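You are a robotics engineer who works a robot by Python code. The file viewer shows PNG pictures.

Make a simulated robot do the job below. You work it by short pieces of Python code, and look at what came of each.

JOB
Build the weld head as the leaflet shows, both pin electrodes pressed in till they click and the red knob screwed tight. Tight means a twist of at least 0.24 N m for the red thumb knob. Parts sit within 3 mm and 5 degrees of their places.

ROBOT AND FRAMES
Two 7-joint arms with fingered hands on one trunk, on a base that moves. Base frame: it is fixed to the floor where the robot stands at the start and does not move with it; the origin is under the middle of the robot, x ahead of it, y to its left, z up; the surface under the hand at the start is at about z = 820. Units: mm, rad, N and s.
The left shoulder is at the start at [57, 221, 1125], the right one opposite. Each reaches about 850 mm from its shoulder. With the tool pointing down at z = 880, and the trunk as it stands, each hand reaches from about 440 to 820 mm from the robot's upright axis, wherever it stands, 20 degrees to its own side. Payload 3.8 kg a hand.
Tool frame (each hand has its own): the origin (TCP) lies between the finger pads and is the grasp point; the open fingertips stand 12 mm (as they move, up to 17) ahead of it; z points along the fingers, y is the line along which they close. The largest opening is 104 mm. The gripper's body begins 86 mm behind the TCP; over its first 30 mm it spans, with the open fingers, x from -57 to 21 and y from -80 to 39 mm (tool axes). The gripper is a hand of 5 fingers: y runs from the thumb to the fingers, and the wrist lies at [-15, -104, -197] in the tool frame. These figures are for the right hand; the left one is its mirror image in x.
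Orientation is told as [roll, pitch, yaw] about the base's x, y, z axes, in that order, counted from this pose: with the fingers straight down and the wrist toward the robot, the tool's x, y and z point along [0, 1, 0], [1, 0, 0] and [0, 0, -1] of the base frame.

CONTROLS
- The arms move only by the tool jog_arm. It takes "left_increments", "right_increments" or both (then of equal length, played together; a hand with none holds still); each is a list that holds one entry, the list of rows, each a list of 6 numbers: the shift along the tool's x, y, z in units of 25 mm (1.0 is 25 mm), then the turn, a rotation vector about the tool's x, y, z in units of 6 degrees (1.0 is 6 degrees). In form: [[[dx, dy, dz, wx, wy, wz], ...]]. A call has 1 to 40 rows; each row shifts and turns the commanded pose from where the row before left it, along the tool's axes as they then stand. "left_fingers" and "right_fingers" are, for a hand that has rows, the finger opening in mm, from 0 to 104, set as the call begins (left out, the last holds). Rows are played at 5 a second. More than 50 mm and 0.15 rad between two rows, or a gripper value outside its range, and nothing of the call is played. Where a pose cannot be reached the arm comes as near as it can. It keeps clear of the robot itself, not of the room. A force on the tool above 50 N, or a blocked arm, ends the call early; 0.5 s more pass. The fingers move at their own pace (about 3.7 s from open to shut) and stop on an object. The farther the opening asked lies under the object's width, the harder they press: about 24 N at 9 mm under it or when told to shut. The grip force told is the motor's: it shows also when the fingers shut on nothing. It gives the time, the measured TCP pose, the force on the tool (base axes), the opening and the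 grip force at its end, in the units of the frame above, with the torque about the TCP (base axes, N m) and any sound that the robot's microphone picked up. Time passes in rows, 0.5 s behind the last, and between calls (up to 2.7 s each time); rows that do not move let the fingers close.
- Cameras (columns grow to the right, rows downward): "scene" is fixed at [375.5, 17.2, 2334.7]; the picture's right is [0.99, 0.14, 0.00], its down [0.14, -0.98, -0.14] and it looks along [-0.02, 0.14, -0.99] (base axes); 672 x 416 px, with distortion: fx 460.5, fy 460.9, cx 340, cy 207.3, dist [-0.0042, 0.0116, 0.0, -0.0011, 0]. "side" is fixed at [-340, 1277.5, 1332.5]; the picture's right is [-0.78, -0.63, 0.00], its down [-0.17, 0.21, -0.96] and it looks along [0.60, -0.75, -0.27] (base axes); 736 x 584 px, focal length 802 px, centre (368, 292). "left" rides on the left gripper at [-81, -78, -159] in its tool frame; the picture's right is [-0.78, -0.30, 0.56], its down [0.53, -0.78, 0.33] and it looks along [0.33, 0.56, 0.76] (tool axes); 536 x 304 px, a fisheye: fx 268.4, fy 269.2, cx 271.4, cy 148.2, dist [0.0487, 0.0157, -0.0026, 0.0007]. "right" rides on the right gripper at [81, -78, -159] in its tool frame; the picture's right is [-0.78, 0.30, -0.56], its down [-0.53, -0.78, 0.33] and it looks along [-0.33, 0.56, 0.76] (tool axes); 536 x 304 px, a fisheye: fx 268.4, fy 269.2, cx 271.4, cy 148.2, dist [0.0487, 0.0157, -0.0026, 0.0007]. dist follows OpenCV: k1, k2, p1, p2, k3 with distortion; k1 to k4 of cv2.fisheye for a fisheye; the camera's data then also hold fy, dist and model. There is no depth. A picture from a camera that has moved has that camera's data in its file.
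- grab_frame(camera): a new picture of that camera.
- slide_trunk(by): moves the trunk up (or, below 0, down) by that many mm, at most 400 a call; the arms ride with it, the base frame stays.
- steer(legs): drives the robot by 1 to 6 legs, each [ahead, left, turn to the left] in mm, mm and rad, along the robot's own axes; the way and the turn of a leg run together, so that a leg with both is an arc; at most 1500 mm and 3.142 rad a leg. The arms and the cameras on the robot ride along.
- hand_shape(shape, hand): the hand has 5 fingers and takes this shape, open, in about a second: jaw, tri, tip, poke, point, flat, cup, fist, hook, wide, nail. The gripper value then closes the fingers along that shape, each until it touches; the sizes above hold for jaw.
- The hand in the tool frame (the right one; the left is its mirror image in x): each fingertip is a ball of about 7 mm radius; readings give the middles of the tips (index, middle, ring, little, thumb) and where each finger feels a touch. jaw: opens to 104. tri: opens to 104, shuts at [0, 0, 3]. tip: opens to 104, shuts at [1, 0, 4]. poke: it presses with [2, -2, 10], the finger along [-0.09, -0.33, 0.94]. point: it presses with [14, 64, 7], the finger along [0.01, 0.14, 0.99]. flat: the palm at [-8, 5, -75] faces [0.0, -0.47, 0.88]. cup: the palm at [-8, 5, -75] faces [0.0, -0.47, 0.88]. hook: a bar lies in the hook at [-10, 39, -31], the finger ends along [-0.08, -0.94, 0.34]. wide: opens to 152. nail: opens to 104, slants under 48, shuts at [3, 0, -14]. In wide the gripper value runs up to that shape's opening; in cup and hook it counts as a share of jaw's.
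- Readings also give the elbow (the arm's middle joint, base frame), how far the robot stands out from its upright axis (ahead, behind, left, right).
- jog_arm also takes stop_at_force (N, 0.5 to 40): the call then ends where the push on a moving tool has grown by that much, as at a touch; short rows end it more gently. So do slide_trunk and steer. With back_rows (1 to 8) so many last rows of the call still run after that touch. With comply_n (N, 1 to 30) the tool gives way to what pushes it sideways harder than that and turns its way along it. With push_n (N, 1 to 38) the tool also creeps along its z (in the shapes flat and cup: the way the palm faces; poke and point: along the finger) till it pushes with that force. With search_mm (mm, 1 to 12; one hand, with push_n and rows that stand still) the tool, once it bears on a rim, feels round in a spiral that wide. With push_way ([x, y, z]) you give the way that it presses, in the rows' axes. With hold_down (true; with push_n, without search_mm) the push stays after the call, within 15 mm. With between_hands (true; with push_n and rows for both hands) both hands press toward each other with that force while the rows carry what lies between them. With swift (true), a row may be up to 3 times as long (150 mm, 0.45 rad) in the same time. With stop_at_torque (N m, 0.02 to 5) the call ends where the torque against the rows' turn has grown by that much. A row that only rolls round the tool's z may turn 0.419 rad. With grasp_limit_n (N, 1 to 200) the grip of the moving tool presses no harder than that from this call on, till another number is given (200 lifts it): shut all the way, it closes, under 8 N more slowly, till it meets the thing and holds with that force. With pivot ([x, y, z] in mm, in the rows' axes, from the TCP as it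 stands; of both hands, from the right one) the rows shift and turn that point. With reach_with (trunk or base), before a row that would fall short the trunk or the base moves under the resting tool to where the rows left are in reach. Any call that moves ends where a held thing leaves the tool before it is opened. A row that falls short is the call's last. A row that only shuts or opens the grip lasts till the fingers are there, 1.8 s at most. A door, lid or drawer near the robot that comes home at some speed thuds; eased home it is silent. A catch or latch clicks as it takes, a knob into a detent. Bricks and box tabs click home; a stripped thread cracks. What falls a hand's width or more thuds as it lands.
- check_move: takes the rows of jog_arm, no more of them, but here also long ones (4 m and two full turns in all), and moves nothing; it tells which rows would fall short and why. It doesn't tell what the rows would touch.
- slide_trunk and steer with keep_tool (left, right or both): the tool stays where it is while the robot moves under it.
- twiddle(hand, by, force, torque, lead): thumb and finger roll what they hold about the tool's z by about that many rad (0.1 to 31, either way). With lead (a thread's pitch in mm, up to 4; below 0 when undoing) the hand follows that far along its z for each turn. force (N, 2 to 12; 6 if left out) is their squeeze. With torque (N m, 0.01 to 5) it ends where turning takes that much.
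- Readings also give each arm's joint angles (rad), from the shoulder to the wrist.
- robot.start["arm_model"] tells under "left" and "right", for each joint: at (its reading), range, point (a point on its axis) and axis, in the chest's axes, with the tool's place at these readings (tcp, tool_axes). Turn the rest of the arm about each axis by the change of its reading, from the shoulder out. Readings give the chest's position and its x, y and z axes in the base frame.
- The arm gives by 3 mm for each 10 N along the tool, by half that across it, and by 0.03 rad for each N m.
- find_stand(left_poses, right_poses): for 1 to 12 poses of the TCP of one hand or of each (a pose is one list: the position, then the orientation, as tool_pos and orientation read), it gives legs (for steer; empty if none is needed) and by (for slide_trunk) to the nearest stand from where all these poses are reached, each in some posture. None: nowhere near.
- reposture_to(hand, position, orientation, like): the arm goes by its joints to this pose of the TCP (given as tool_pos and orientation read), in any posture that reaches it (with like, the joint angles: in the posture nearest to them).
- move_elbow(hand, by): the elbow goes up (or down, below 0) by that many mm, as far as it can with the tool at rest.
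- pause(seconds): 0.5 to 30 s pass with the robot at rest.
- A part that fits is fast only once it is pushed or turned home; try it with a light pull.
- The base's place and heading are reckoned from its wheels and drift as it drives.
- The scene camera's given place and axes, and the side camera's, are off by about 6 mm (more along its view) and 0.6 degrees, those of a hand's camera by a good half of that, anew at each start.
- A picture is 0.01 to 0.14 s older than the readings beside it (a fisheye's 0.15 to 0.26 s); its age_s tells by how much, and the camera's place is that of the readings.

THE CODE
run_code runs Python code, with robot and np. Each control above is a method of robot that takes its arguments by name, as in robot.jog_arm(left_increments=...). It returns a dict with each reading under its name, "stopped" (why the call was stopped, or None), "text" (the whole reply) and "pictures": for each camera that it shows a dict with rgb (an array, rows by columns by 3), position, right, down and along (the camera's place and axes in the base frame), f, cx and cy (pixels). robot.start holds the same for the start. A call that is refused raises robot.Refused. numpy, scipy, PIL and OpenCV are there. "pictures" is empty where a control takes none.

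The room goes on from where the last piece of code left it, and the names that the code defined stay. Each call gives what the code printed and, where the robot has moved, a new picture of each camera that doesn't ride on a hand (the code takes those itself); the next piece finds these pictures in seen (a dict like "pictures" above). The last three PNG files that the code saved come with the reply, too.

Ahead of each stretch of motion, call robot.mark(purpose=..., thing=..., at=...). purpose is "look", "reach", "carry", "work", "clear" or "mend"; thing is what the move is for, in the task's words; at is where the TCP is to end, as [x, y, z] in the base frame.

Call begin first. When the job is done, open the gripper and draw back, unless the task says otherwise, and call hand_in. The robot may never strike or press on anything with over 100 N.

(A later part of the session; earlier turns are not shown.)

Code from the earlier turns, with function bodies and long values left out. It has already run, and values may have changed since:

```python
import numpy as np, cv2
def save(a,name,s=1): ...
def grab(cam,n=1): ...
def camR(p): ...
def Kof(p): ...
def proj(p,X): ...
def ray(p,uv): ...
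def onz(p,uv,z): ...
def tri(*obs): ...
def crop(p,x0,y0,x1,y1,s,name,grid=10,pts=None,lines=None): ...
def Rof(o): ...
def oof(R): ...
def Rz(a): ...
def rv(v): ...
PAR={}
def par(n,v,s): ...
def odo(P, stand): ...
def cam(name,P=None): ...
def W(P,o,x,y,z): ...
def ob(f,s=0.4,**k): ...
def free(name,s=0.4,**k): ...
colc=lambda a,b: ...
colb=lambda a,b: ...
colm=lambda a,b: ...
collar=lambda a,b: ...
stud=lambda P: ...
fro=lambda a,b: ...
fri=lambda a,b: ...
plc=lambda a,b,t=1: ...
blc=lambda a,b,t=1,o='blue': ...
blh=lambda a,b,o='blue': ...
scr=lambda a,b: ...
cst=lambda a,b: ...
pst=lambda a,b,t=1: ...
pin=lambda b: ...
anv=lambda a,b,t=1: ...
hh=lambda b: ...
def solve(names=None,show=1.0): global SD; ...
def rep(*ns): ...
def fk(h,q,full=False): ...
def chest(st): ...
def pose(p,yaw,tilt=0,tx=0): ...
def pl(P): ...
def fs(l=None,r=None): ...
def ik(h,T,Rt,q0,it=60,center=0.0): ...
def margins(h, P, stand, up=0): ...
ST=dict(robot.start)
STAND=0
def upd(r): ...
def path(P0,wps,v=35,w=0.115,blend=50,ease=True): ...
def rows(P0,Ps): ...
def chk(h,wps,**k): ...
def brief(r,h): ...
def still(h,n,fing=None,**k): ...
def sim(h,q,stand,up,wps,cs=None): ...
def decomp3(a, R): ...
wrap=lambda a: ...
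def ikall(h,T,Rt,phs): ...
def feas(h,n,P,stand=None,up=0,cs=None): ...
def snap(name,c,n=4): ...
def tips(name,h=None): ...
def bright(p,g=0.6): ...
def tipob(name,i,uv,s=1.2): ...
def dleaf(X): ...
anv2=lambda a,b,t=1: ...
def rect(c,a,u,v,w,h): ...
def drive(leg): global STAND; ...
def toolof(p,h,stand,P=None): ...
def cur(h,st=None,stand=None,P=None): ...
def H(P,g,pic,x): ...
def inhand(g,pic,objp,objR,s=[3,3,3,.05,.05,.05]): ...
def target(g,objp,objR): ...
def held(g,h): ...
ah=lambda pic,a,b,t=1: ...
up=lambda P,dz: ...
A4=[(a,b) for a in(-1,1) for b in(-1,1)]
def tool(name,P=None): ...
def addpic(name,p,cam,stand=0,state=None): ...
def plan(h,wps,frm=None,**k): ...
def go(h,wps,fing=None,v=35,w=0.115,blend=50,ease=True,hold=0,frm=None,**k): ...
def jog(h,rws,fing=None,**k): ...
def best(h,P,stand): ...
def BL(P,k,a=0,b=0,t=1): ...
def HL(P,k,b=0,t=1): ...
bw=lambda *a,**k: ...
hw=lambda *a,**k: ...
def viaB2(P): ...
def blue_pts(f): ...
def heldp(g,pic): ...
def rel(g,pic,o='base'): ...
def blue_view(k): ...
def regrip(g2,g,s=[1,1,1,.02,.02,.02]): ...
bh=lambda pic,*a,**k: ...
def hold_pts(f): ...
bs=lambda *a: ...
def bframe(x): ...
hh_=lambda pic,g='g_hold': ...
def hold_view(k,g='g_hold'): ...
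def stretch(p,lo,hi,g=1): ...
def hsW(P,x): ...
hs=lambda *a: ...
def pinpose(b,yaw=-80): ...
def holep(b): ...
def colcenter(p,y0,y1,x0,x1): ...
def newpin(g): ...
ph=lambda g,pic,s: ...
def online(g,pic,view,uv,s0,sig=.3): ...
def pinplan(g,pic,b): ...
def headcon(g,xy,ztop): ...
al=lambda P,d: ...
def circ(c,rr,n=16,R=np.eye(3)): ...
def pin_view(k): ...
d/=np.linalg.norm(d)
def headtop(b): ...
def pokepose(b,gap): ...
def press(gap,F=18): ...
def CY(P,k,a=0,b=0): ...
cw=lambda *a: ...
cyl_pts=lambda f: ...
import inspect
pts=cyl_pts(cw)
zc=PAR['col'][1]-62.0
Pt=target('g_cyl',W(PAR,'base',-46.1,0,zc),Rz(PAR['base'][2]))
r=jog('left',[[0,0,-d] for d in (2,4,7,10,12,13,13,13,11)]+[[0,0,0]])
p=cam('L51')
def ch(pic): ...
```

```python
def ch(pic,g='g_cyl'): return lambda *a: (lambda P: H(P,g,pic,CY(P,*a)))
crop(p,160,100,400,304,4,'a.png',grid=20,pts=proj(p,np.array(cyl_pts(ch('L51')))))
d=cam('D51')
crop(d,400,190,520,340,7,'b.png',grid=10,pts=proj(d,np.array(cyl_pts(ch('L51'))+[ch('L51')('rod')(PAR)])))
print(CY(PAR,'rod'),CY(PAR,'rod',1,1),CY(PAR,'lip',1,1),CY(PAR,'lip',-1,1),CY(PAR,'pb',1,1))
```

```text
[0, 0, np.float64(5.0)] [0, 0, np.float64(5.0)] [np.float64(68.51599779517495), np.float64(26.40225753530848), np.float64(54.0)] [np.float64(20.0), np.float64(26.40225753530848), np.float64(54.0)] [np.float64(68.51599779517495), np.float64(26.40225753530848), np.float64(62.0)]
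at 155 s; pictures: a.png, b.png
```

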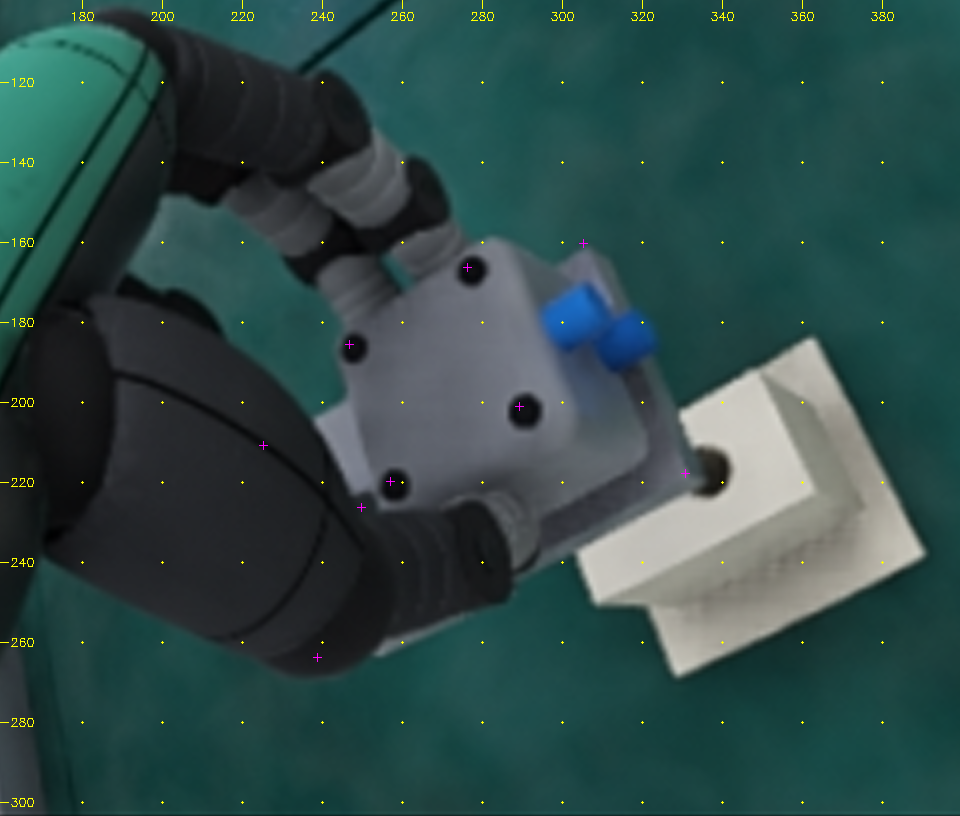

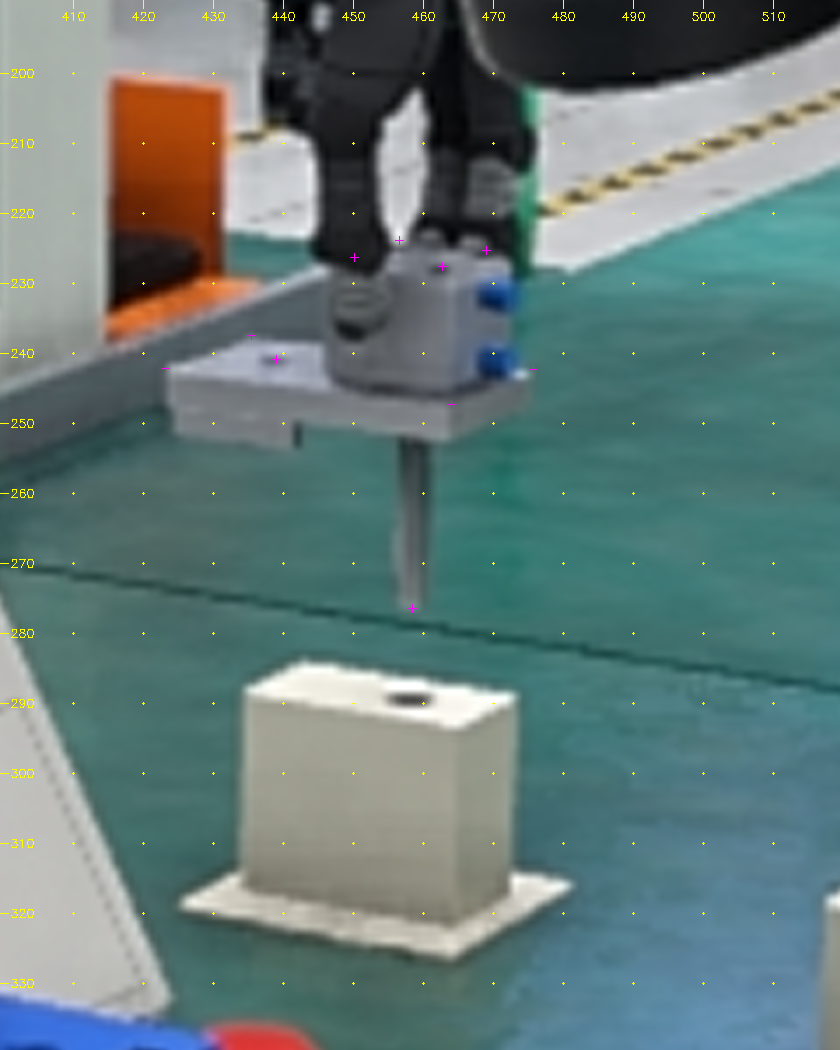

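```python
def dark_centroid(p,uv,r=6):
    im=p['rgb'].astype(float).mean(2)
    u,v=uv
    for it in range(3):
        x0,y0=int(round(u))-r,int(round(v))-r
        sub=im[y0:y0+2*r+1,x0:x0+2*r+1]
        yy,xx=np.mgrid[y0:y0+2*r+1,x0:x0+2*r+1]
        m=((xx-u)**2+(yy-v)**2)<=(r-1)**2
        lo,hi=sub[m].min(),np.percentile(sub[m],85)
        w=np.clip((hi*0.6+lo*0.4-sub)/(hi-lo),0,None)*m
        u,v=(w*xx).sum()/w.sum(),(w*yy).sum()/w.sum()
    return u,v
for n in ['L49','L50','L51']:
    q=cam(n)
    f=cw if n!='L51' else ch('L51')
    print(n,[np.round(dark_centroid(q,proj(q,f('s',a,b)(PAR))[0]),1).tolist() for a,b in A4])
print(A4)
```

```text
L49 [[279.3, 166.5], [292.8, 201.1], [249.8, 185.8], [260.4, 219.6]]
L50 [[277.5, 167.2], [290.7, 202.4], [247.9, 186.4], [258.1, 220.8]]
L51 [[277.5, 167.3], [290.8, 202.5], [248.2, 186.7], [258.3, 221.0]]
[(-1, -1), (-1, 1), (1, -1), (1, 1)]
at 155 s; pictures: none, as the robot has not moved
```

```python
q=cam('L51')
for a,b in A4:
    uv=dark_centroid(q,proj(q,ch('L51')('s',a,b)(PAR))[0])
    ob(ch('L51')('s',a,b),0.3,L51=uv)
ob(ch('L51')('rod'),0.5,D51=(458.2,276.4))
ob(ch('L51')('hole'),0.5,D51=(439.0,241.0))
ob(ch('L51')('pb',-1,1),0.6,D51=(463.7,252.6))
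ob(ch('L51')('pt',1,1),0.6,D51=(423.2,242.2))
solve(['g_cyl','n_L51','cyle'],show=1.2)
print(np.round(PAR['g_cyl'],3).tolist(),PAR['cyle'],PAR['n_L51'])
zc=PAR['col'][1]-PAR['cyle'][0]
Pt=target('g_cyl',W(PAR,'base',-46.15,0,zc),Rz(PAR['base'][2]))
print(Pt[0],np.degrees(oof(Pt[1])))
wps=[(np.array([440,40,1075.]),Pt[1]),(np.array([330,220,1108.]),Pt[1]),(Pt[0]+[0,-10,66],Pt[1]),up(Pt,40)]
chk('left',wps,v=40,blend=40)
crop(cam('L51'),220,140,360,280,7,'a.png',grid=10,pts=proj(cam('L51'),np.array(cyl_pts(ch('L51'))+[ch('L51')(*k)(PAR) for k in [('rod',),('pb',-1,1),('pb',-1,-1),('lip',-1,1)]])))
```

```text
chi2 468.6 n 1210
  res D0 [380.5 418. ] [-0.3  1.2]
  res D0 [324. 433.] [0.3 1.4]
  res D0 [444.8 468. ] [-0.2  1.6]
  res R1 [275.2 144. ] [-0.8 -1.1]
  res R1 [246.5 252.5] [0.2 1.6]
  res R8 [261. 253.] [1.3 0.4]
  res L12 [376.5  40. ] [1.4 0.1]
  res L12 [244.3 154.5] [1.1 0.5]
  res L17 [335.3 270.3] [-0.7  1.2]
[-5.068, -0.921, 101.017, -0.002, -0.001, 0.002] [63.2 54.  20.   5.2] [-0.1  0.  -0.1 -0.  -0.   0. ]
[ 283.1  428.8 1041.4] [ -0.1  -0.1 -84.5]
17 rows: every row is in reach
left fingertips at the last pose, as now bent (base frame): [[276.0, 405.0, 1076.0], [293.0, 407.0, 1076.0], [307.0, 437.0, 1145.0], [319.0, 440.0, 1150.0], [280.0, 457.0, 1077.0]]
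at 155 s; pictures: scene, side, a.png
```

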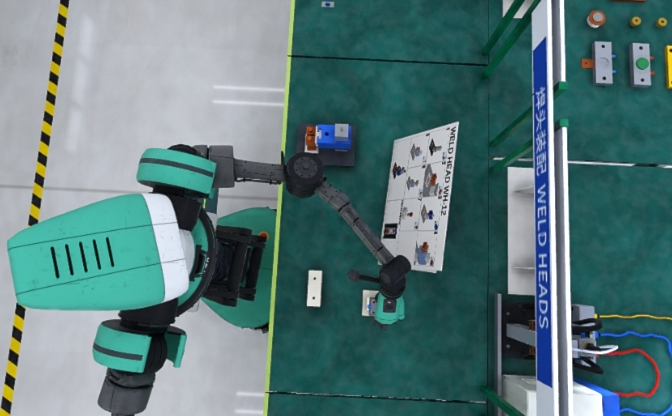

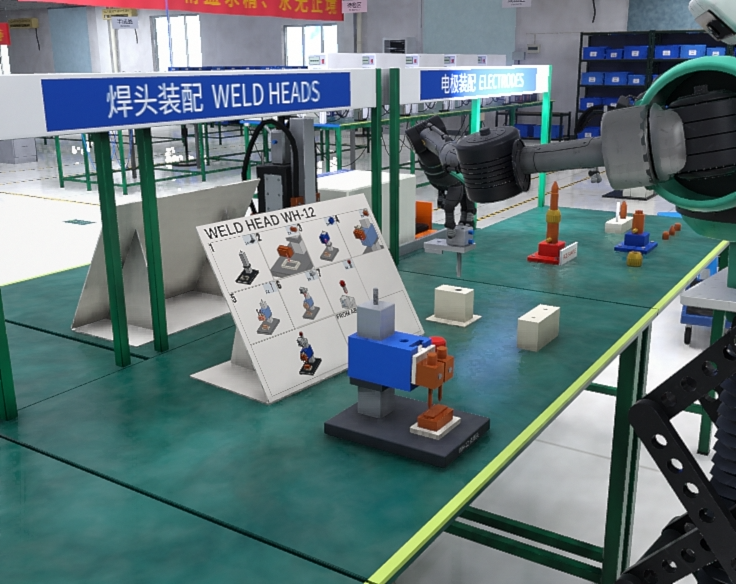

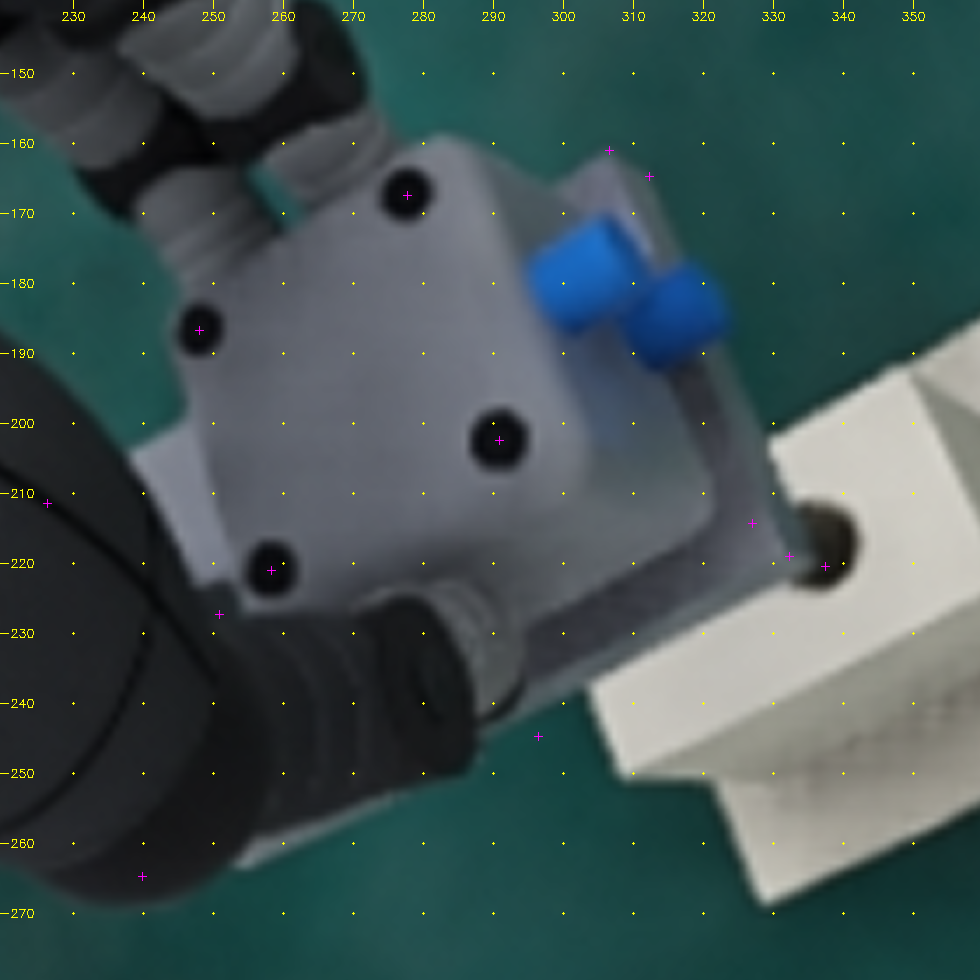

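```python
r=go('left',wps,v=38,blend=40,hold=2,frm=tool('L51'))
snap('L52','left',6); addpic('D52',grab('side',8),'side',STAND,dict(ST))
p=cam('L52'); print(tool('L52')[0]-up(Pt,40)[0])
mp=lambda pic,g='g_cyl': np.array(cyl_pts(ch(pic,g))+[ch(pic,g)(*k)(PAR) for k in [('rod',),('pb',-1,1),('pb',-1,-1),('pb',1,1)]]+blue_pts(bs)+[stud(PAR)]+[colc(a,b)(PAR) for a,b in A4]+hold_pts(hs)+[plc(a,b)(PAR) for a,b in A4])
crop(p,220,100,440,304,5,'a.png',grid=20,pts=proj(p,mp('L52')))
d=cam('D52')
crop(d,335,225,465,375,7,'b.png',grid=10,pts=proj(d,mp('L52')))
```

```text
t 159.5 stop: None | world [ 282.6  431.6 1079. ] [-0.12, -0.11, -84.47]
    left_wrist_force: [-0.5, -0.2, -3.6]
    left_mean force: [0.13, 0.18, -3.54]
    left_wrist_torque: [0.0, 0.01, 0.03]
    left_grip_width: 32.9
    left_gripper_force: 23.3
    left_shape: tri
    left_fingertips: [[-9.3, 25.4, 4.7], [8.7, 25.1, 4.4], [25.0, -4.5, -64.8], [37.2, -4.4, -70.4], [-0.4, -25.9, 3.1]]
    left_touch: [[-9.0, 21.0, 3.5], [8.4, 19.7, 4.5], -, -, [-1.5, -21.9, 2.7]]
    left_joint angles: [1.241, 1.735, -1.138, 1.672, 2.283, -1.559, -1.477]
    left_elbow: [-40.9, 503.3, 1260.7]
    left joints allow a turn about the tool's z of: [0.698, -4.538]
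    robot x, y, heading: [-64.4, -10.0, -0.032]
    chest position: [-80.8, -10.3, 1243.7]
[-0.6  2.8 -2.4]
at 160 s; pictures: scene, side, a.png, b.png
```

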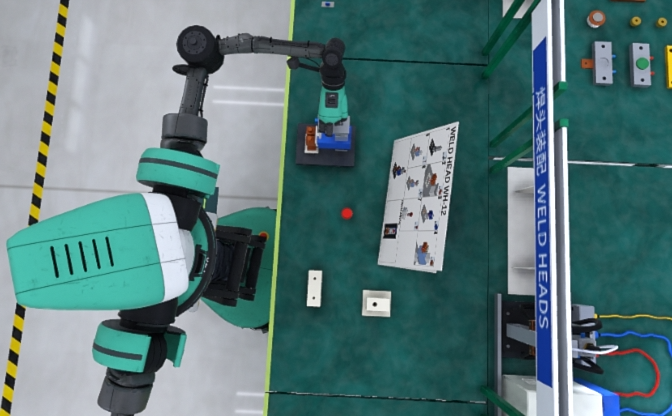

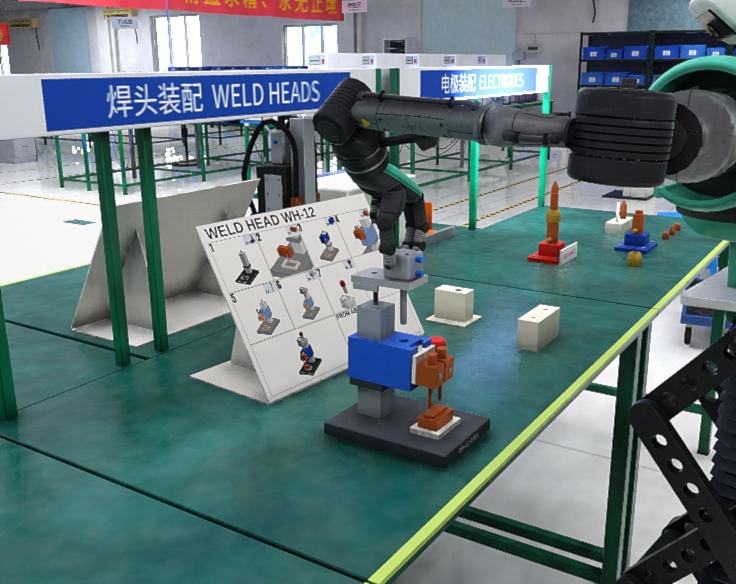

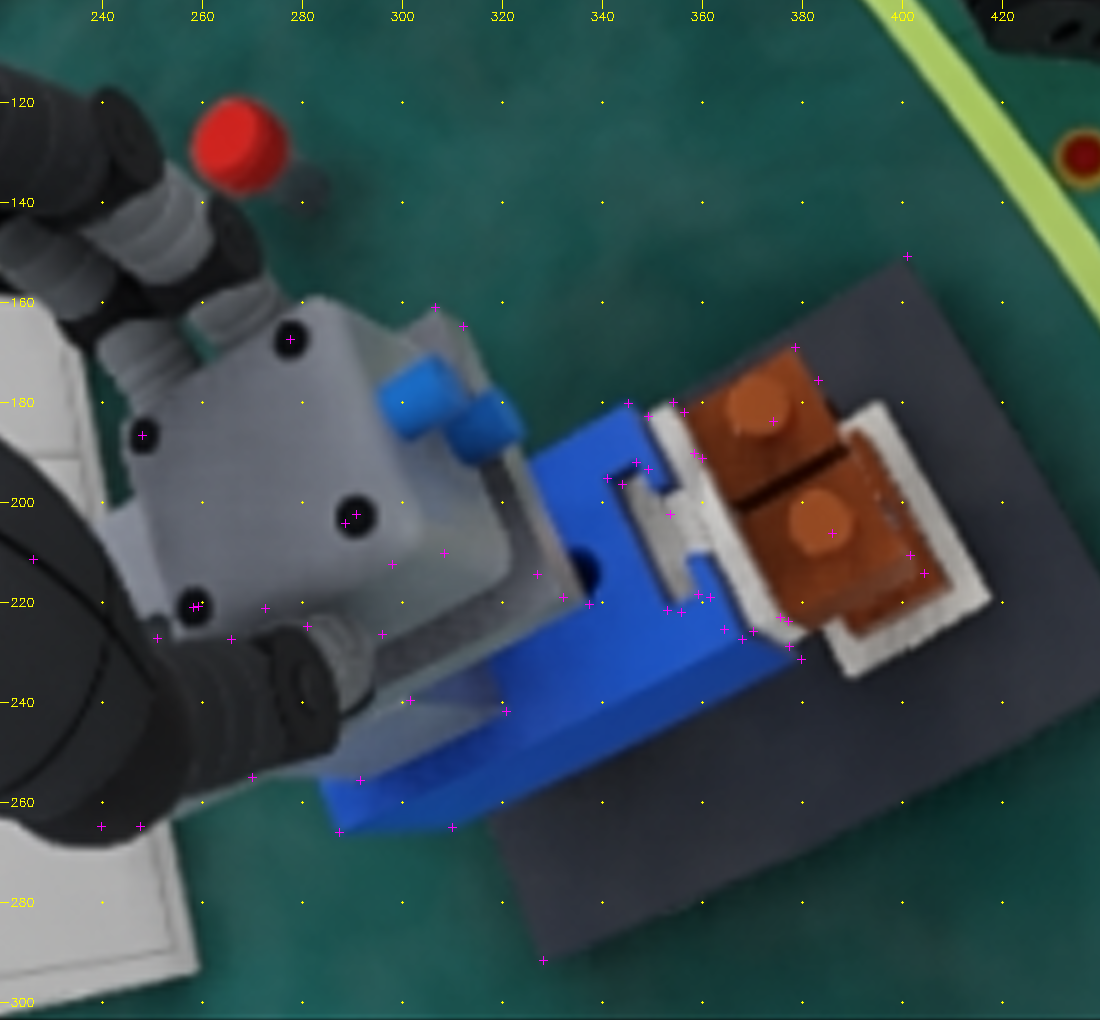

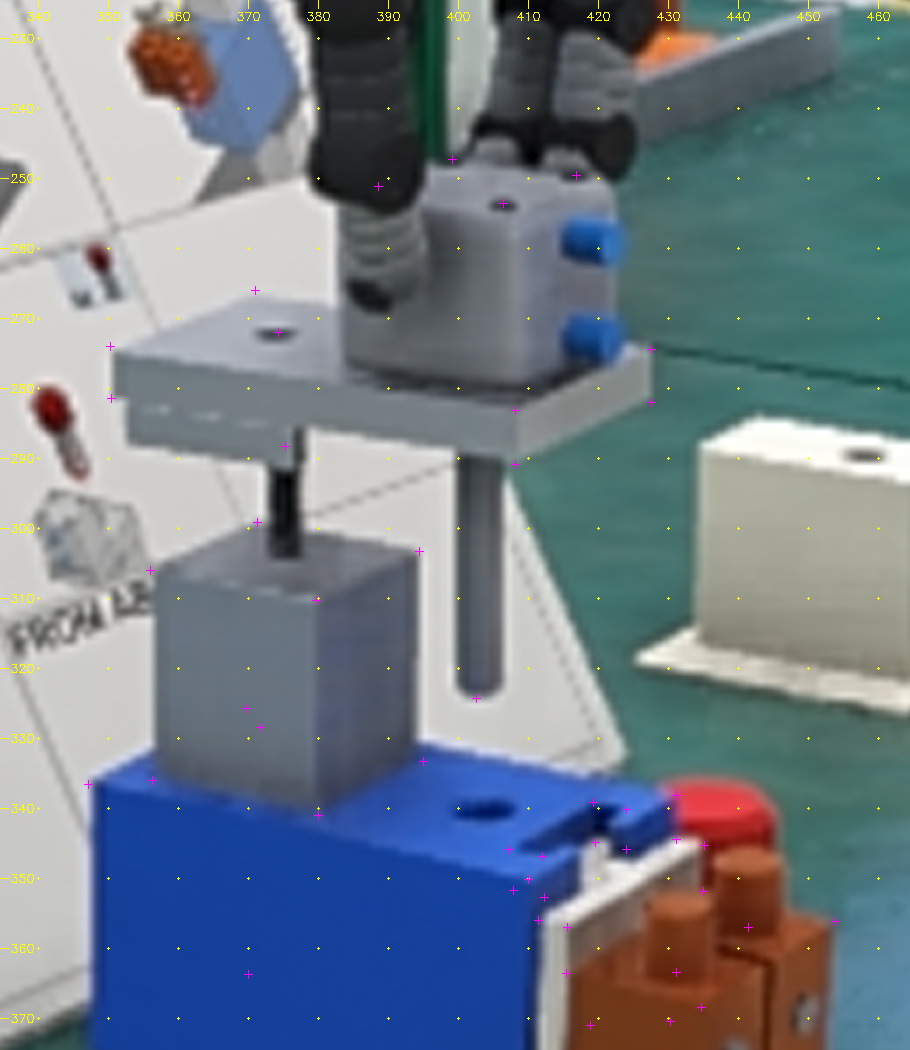

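```python
crop(p,270,140,410,300,7,'a.png',grid=10,pts=proj(p,mp('L52')))
crop(d,345,240,435,350,11,'b.png',grid=10)
import dis
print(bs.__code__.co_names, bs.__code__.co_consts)
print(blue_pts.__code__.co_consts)
for k in [(a,b) for a,b in A4]:
    print(k,proj(p,plc(*k)(PAR)))
print(proj(p,np.array(blue_pts(bs))))
print(proj(p,bs('r')(PAR)),proj(d,bs('r')(PAR)))
```

```text
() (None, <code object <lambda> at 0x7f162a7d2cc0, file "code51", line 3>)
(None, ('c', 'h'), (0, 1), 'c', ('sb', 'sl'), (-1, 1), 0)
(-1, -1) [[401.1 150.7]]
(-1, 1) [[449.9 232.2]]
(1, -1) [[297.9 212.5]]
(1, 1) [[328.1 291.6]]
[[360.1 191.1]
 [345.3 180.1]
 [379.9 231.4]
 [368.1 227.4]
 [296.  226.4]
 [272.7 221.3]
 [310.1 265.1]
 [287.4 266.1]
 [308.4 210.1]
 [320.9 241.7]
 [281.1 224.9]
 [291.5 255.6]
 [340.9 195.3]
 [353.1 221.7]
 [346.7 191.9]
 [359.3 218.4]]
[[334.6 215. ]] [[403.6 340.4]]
at 160 s; pictures: a.png, b.png
```

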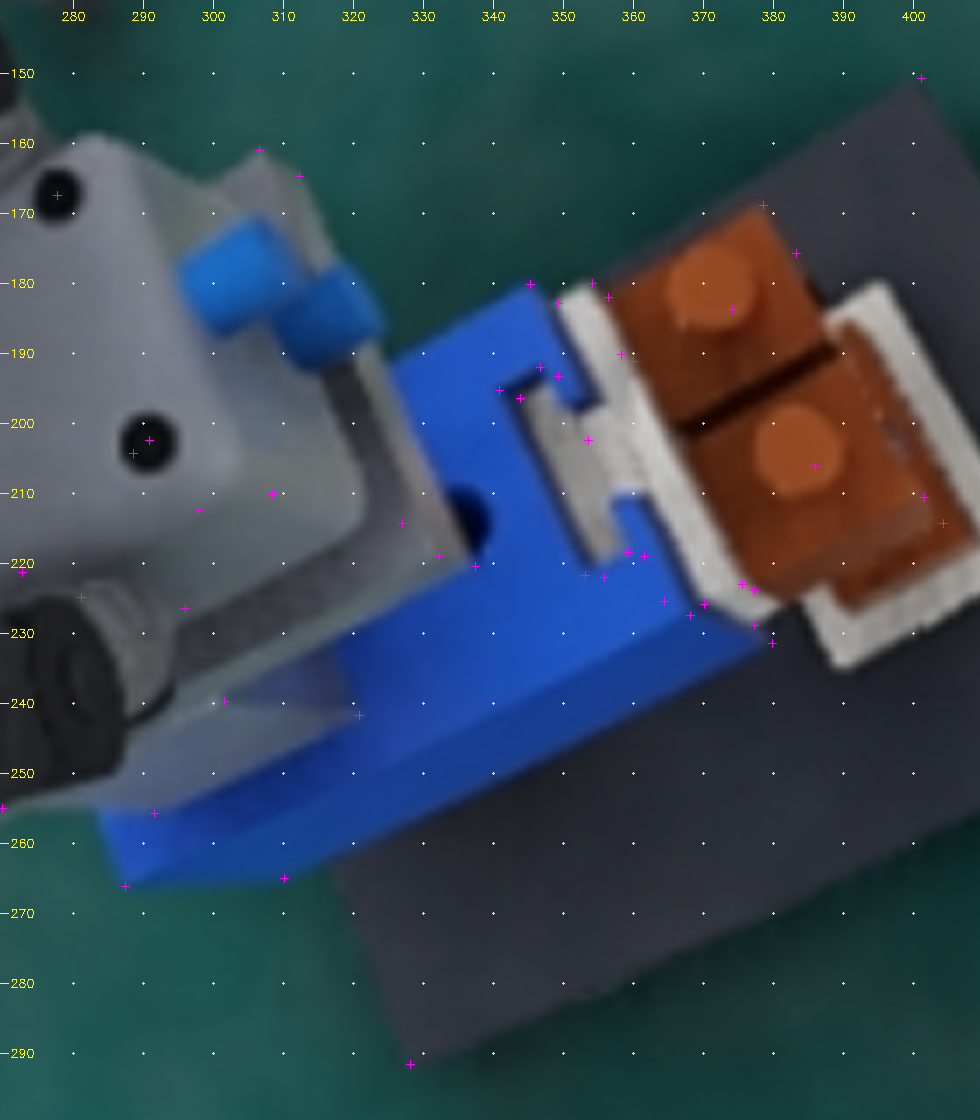

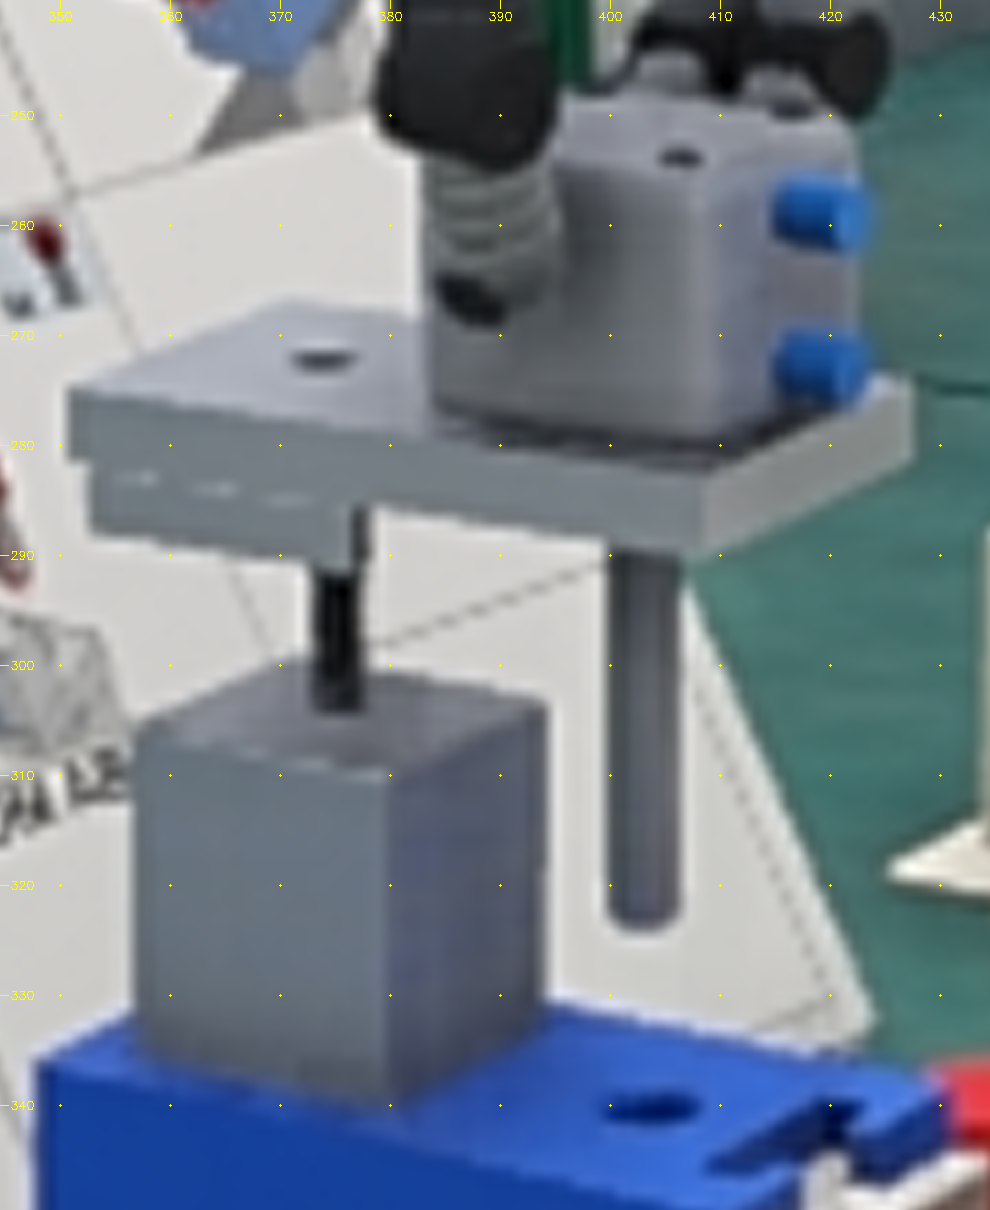

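```python
for a,b in A4:
    uv=dark_centroid(p,proj(p,ch('L52')('s',a,b)(PAR))[0]); print(np.round(uv,1))
    ob(ch('L52')('s',a,b),0.3,L52=uv)
ob(plc(-1,-1),0.5,L52=(400.7,150.6)); ob(plc(1,1),0.5,L52=(328.1,291.5))
ob(bs('c',-1,-1,1),0.4,L52=(345.1,179.8)); ob(bs('c',1,1,1),0.4,L52=(287.4,266.0)); ob(bs('c',-1,1,1),0.5,L52=(368.0,227.0))
ob(bs('sb',0,-1),0.5,L52=(341.0,195.0)); ob(bs('sb',0,1),0.5,L52=(353.5,221.3)); ob(bs('sl',0,-1),0.5,L52=(346.8,191.6))
ob(bs('r'),0.5,L52=(334.3,214.4)); ob(bs('r'),0.25,D52=(403.6,340.3))
C=ch('L52')
ob(C('hole'),0.25,D52=(373.8,272.2)); ob(C('s',-1,1),0.25,D52=(406.4,253.9)); ob(C('rod'),0.25,D52=(403.0,323.1))
ob(C('pt',1,1),0.4,D52=(350.7,274.8)); ob(C('pb',1,1),0.4,D52=(350.8,281.2)); ob(C('pb',-1,1),0.5,D52=(408.2,290.5)); ob(C('pb',-1,-1),0.4,D52=(427.6,281.1)); ob(C('pt',-1,-1),0.4,D52=(427.6,274.3))
ob(lambda P: W(P,'base',0,0,P['col'][1]),0.3,D52=(375.1,303.8))
solve(None,show=1.3)
print(np.round(PAR['g_cyl'],3).tolist(),PAR['cyle'],PAR['cyld'],np.round(PAR['n_L52'],3).tolist(),PAR['col'],np.round(PAR['base'],3).tolist())
C=ch('L52')
print('rod in base',bframe(C('rod')(PAR)),'rod hole',bframe(bs('r')(PAR)))
print('plate hole in base',bframe(C('hole')(PAR)))
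print(rel('g_cyl','L52'))
```

```text
[277.6 167.5]
[290.7 202.9]
[248.4 186.8]
[258.4 221.2]
chi2 575.1 n 1256
  res D0 [324. 433.] [0.3 1.4]
  res D0 [444.8 468. ] [-0.2  1.6]
  res R1 [275.2 144. ] [-0.9 -1.1]
  res R1 [246.5 252.5] [0.2 1.6]
  res R8 [261. 253.] [1.3 0.4]
  res L12 [376.5  40. ] [1.5 0.1]
  res L17 [335.3 270.3] [-0.7  1.2]
[-5.405, -0.264, 101.312, -0.007, -0.006, 0.003] [64.2 54.  20.   6.9] [ 14.  110.2  46.3  74.   68.3  26.3 -24.1] [-0.018, 0.11, -0.112, -0.0, 0.0, 0.0] [ 19.6 184.3 208. ] [323.738, 433.502, 0.097]
rod in base (array([ 556.3,  885.1, 1886. ]), array([[ 1. , -0.1, -0. ],
       [ 0.1,  1. , -0. ],
       [ 0. ,  0. ,  1. ]])) rod hole (array([ 557.1,  882.9, 1860. ]), array([[ 1. , -0.1, -0. ],
       [ 0.1,  1. , -0. ],
       [ 0. ,  0. ,  1. ]]))
plate hole in base (array([ 601.9,  894. , 1952.9]), array([[ 1. , -0.1, -0. ],
       [ 0.1,  1. , -0. ],
       [ 0. ,  0. ,  1. ]]))
rel [-46.86, 2.3, 158.08] deg [-0.37, 0.31, -0.11]
None
at 160 s; pictures: none, as the robot has not moved
```

```python
def tob(X): return Rz(PAR['base'][2]).T@(np.array(X)-W(PAR,'base',0,0,0))
np.set_printoptions(precision=2,suppress=True)
print('rod',tob(C('rod')(PAR)),'rod hole',tob(bs('r')(PAR)),'plate hole',tob(C('hole')(PAR)))
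zc=PAR['col'][1]-PAR['cyle'][0]
Pt=target('g_cyl',W(PAR,'base',-46.25,0,zc),Rz(PAR['base'][2]))
print(Pt[0],np.degrees(oof(Pt[1])),tool('L52')[0],np.degrees(oof(tool('L52')[1])))
print('plate bottom above stud top', tob(C('pb',1,1)(PAR))[2]-PAR['col'][2])
```

```text
rod [-46.83   2.35 164.98] rod hole [-46.59  -0.04 139.04] plate hole [ -0.16   2.69 231.78]
[ 282.81  428.81 1041.07] [  0.19   0.26 -84.35] [ 282.47  431.74 1079.09] [ -0.12  -0.1  -84.46]
plate bottom above stud top 13.816675277406489
at 160 s; pictures: none, as the robot has not moved
```

```python
r=go('left',[up(Pt,28)],v=4,ease=False,hold=2,frm=tool('L52'))
snap('L53','left',6); addpic('D53',grab('side',8),'side',STAND,dict(ST))
PAR['n_L53']=PAR['n_L52'].copy()
p=cam('L53'); d=cam('D53'); C=ch('L53')
print('rod',tob(C('rod')(PAR)),'plate hole',tob(C('hole')(PAR))); rel('g_cyl','L53')
crop(p,270,140,410,300,7,'a.png',grid=10,pts=proj(p,mp('L53')))
crop(d,345,240,435,350,10,'b.png',grid=10,pts=proj(d,mp('L53')))
```

```text
t 160.8 stop: None | world [ 280.7   428.92 1069.43] [0.19, 0.37, -84.5]
    left_wrist_force: [0.9, -0.2, -2.6]
    left_mean force: [-0.08, 0.07, -3.25]
    left_wrist_torque: [-0.01, -0.01, 0.01]
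    left_grip_width: 32.8
    left_gripper_force: 23.7
    left_shape: tri
    left_fingertips: [[-9.3, 25.4, 4.7], [8.7, 25.1, 4.4], [25.0, -4.5, -64.8], [37.2, -4.4, -70.4], [-0.4, -25.9, 3.1]]
    left_touch: [[-9.5, 20.7, 4.6], [9.2, 19.5, 4.6], -, -, [-0.6, -21.9, 3.1]]
    left_joint angles: [1.229, 1.745, -1.154, 1.696, 2.276, -1.524, -1.485]
    left_elbow: [-42.5, 501.0, 1262.5]
    left joints allow a turn about the tool's z of: [0.698, -4.014]
    robot x, y, heading: [-64.3, -10.0, -0.032]
    chest position: [-80.7, -10.3, 1243.7]
rod [-48.31   0.68 155.35] plate hole [ -2.01   0.42 222.4 ]
rel [-48.31, 0.69, 148.45] deg [0.11, 0.0, -0.15]
at 161 s; pictures: scene, side, a.png, b.png
```

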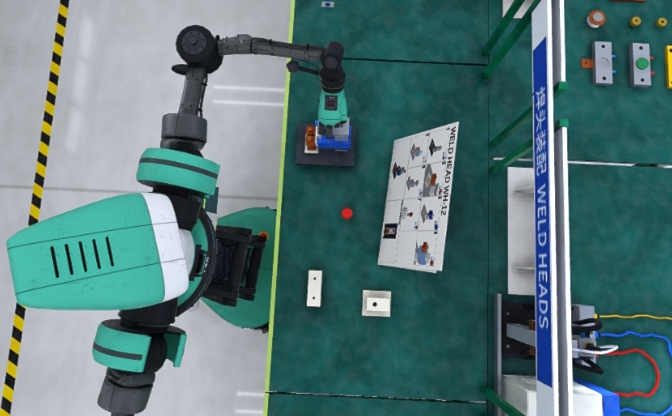

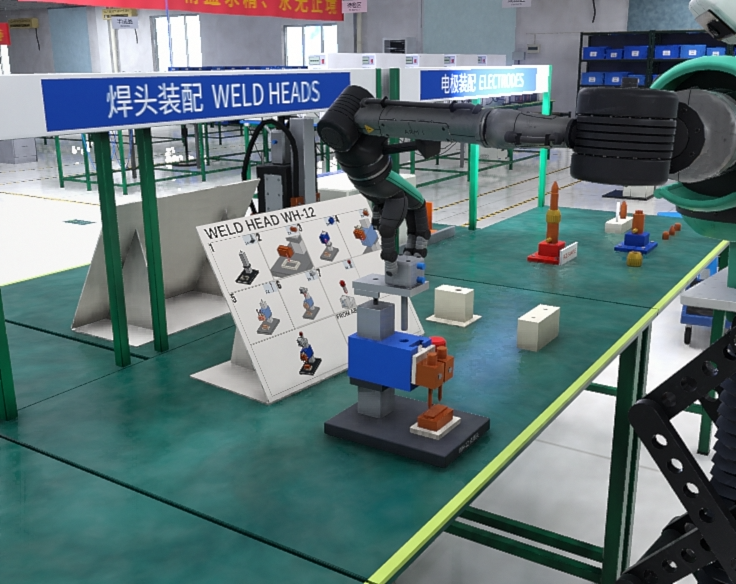

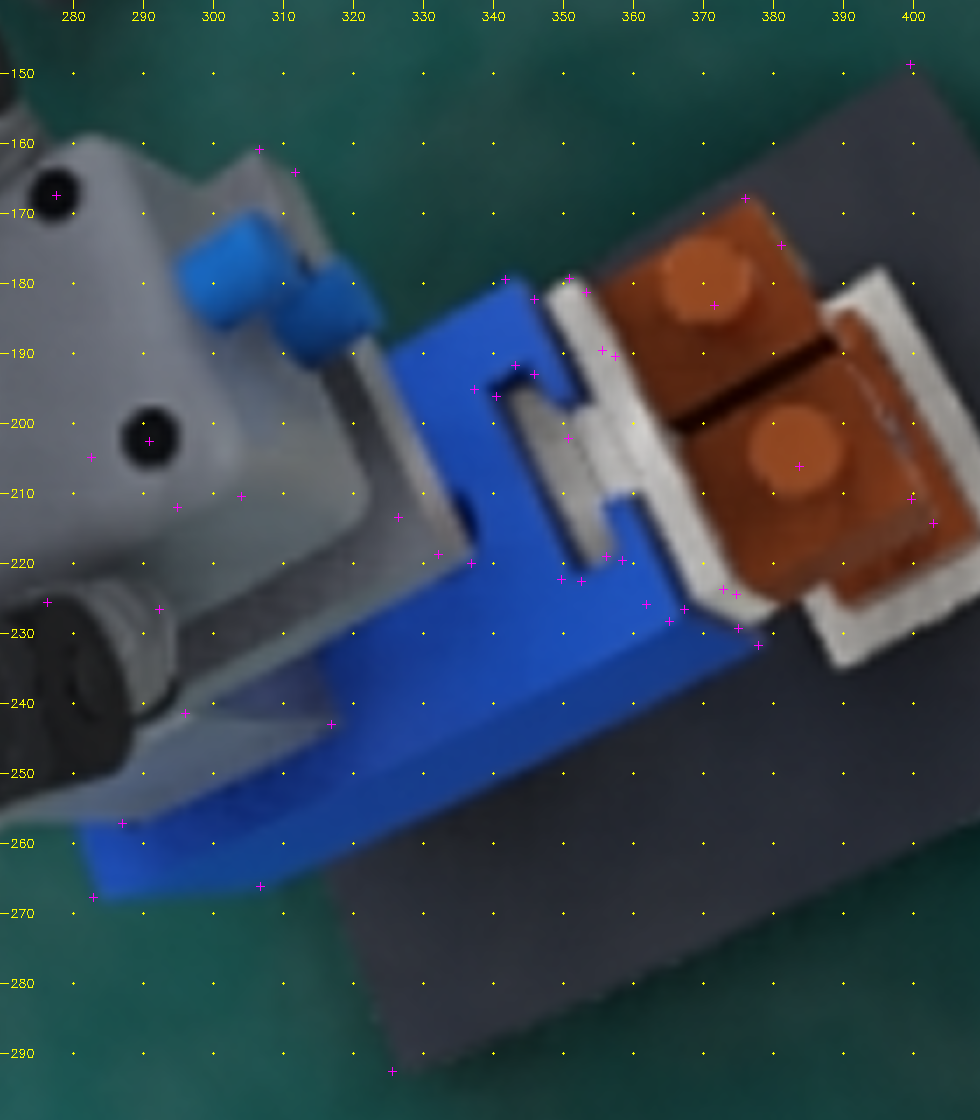

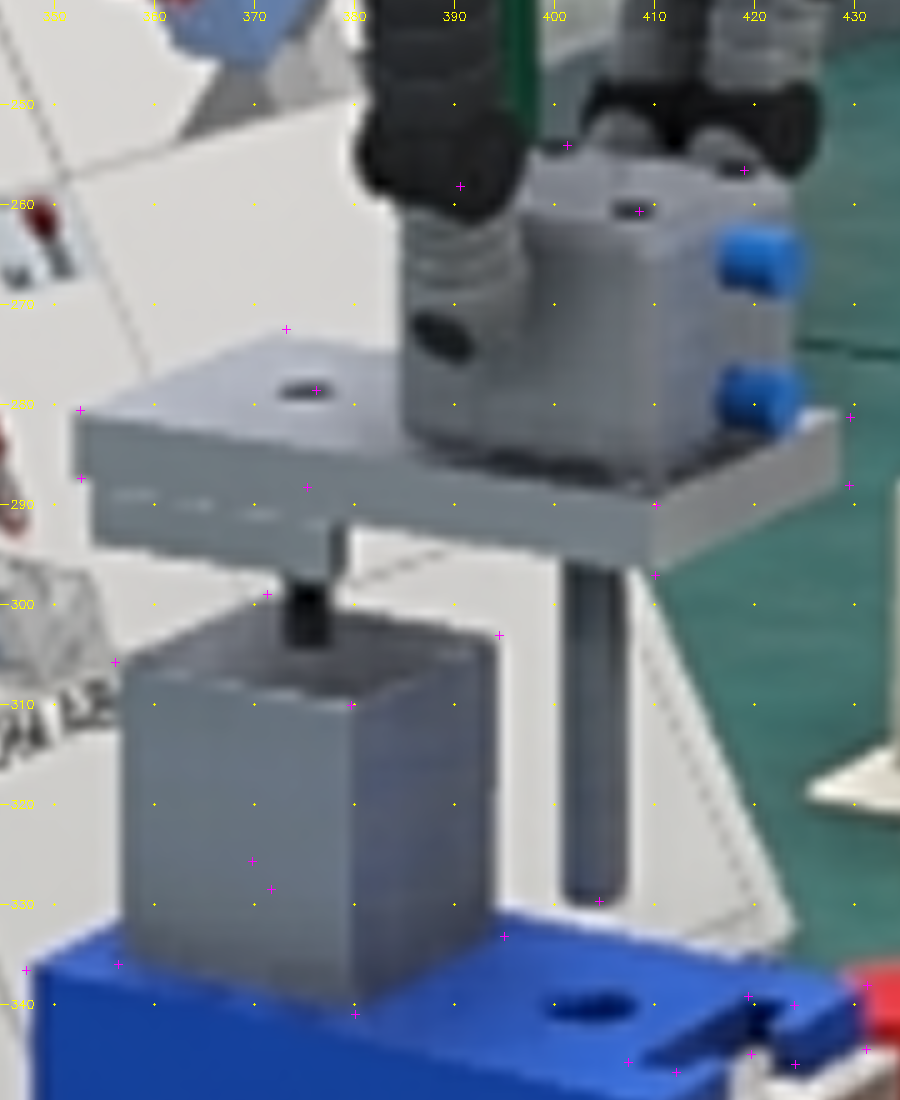

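```python
par('n_L53',np.zeros(6),[2,2,2,0.003,0.003,0.003])
for a,b in A4:
    uv=dark_centroid(p,proj(p,C('s',a,b)(PAR))[0]); print(np.round(uv,1))
    ob(C('s',a,b),0.3,L53=uv)
ob(plc(-1,-1),0.5,L53=(400.0,148.3)); ob(plc(1,1),0.5,L53=(326.8,292.5))
ob(bs('c',-1,-1,1),0.4,L53=(343.3,178.6)); ob(bs('c',1,1,1),0.4,L53=(284.5,267.9)); ob(bs('c',-1,1,1),0.5,L53=(366.7,227.6))
ob(bs('sb',0,-1),0.5,L53=(339.0,194.7)); ob(bs('sb',0,1),0.5,L53=(351.7,221.8)); ob(bs('sl',0,-1),0.5,L53=(344.8,191.1))
ob(C('hole'),0.25,D53=(375.0,278.7)); ob(C('s',-1,1),0.25,D53=(407.8,260.6)); ob(C('rod'),0.25,D53=(404.0,329.3))
ob(C('pt',1,1),0.4,D53=(352.0,281.2)); ob(C('pb',1,1),0.4,D53=(352.1,287.5)); ob(C('pb',-1,1),0.5,D53=(409.6,297.0)); ob(C('pb',-1,-1),0.4,D53=(428.6,287.8)); ob(C('pt',-1,-1),0.4,D53=(428.6,281.0))
solve(['g_cyl','n_L53','n_L52','n_L51'],show=1.5)
print(np.round(PAR['n_L53'],3).tolist())
print('rod',tob(C('rod')(PAR)),'rod hole',tob(bs('r')(PAR)),'plate hole',tob(C('hole')(PAR))); rel('g_cyl','L53')
Pt=target('g_cyl',W(PAR,'base',-46.3,0,zc),Rz(PAR['base'][2]))
print(Pt[0]-tool('L53')[0])
```

```text
[277.2 167.4]
[291.1 202.1]
[248.3 187.3]
[258.9 221.5]
chi2 512.8 n 1296
  res D0 [444.8 468. ] [-0.21  1.61]
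  res R1 [246.5 252.5] [0.23 1.56]
[-1.465, 0.708, 0.929, 0.0, 0.001, 0.001]
rod [-46.81  -0.   155.1 ] rod hole [-46.59  -0.04 139.04] plate hole [ -0.35   0.07 222.04]
rel [-46.82, 0.0, 148.2] deg [0.04, 0.13, 0.14]
[  0.28   0.08 -28.15]
at 161 s; pictures: none, as the robot has not moved
```

```python
robot.mark(purpose="carry", thing="air cylinder with top plate", at=[float(round(x)) for x in Pt[0]])
r=jog('left',[[0.3,0,1.5]]+[[0,0,2]]*15,stop_at_force=5)
snap('L54','left',6); addpic('D54',grab('side',8),'side',STAND,dict(ST))
p=cam('L54'); d=cam('D54'); C=ch('L54')
print('rod',tob(C('rod')(PAR)),'plate hole',tob(C('hole')(PAR))); rel('g_cyl','L54'); print('zc',zc)
crop(p,230,140,410,300,6,'a.png',grid=10,pts=proj(p,mp('L54')))
crop(d,345,250,445,370,9,'b.png',grid=10,pts=proj(d,mp('L54')))
```

```text
t 164.7 stop: stopped in row 16 (left hand): the force on the tool changed by as much as was asked; the commanded pose now lies on the row's line, as far along as the tool got | world [ 283.68  429.93 1041.08] [0.29, 0.3, -84.44]
    left_wrist_force: [-0.2, 0.1, -1.2]
    left_wrist_torque: [-0.05, 0.01, 0.01]
    left_grip_width: 32.5
    left_gripper_force: 22.9
    left_shape: tri
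    left_fingertips: [[-9.0, 24.0, 3.6], [7.9, 25.0, 3.3], [25.0, -4.5, -64.8], [37.2, -4.4, -70.4], [-0.2, -26.6, 2.6]]
    left_touch: [[-8.5, 21.1, 3.3], [8.0, 20.3, 4.6], -, -, [-0.3, -22.3, 2.9]]
    left_joint angles: [1.192, 1.744, -1.199, 1.696, 2.276, -1.457, -1.534]
    left_elbow: [-41.5, 501.0, 1261.7]
    left joints allow a turn about the tool's z of: [0.873, -1.396]
    robot x, y, heading: [-64.3, -10.0, -0.032]
    chest position: [-81.0, -10.4, 1243.7]
    stopped in row 16 (left hand): the force on the tool changed by as much as was asked; the commanded pose now lies on the row's line, as far along as the tool got
rod [-45.37   0.93 126.88] plate hole [  0.99   1.23 193.9 ]
rel [-45.37, 0.92, 119.98] deg [-0.07, 0.04, 0.27]
zc 120.03273303665392
at 165 s; pictures: scene, side, a.png, b.png
```

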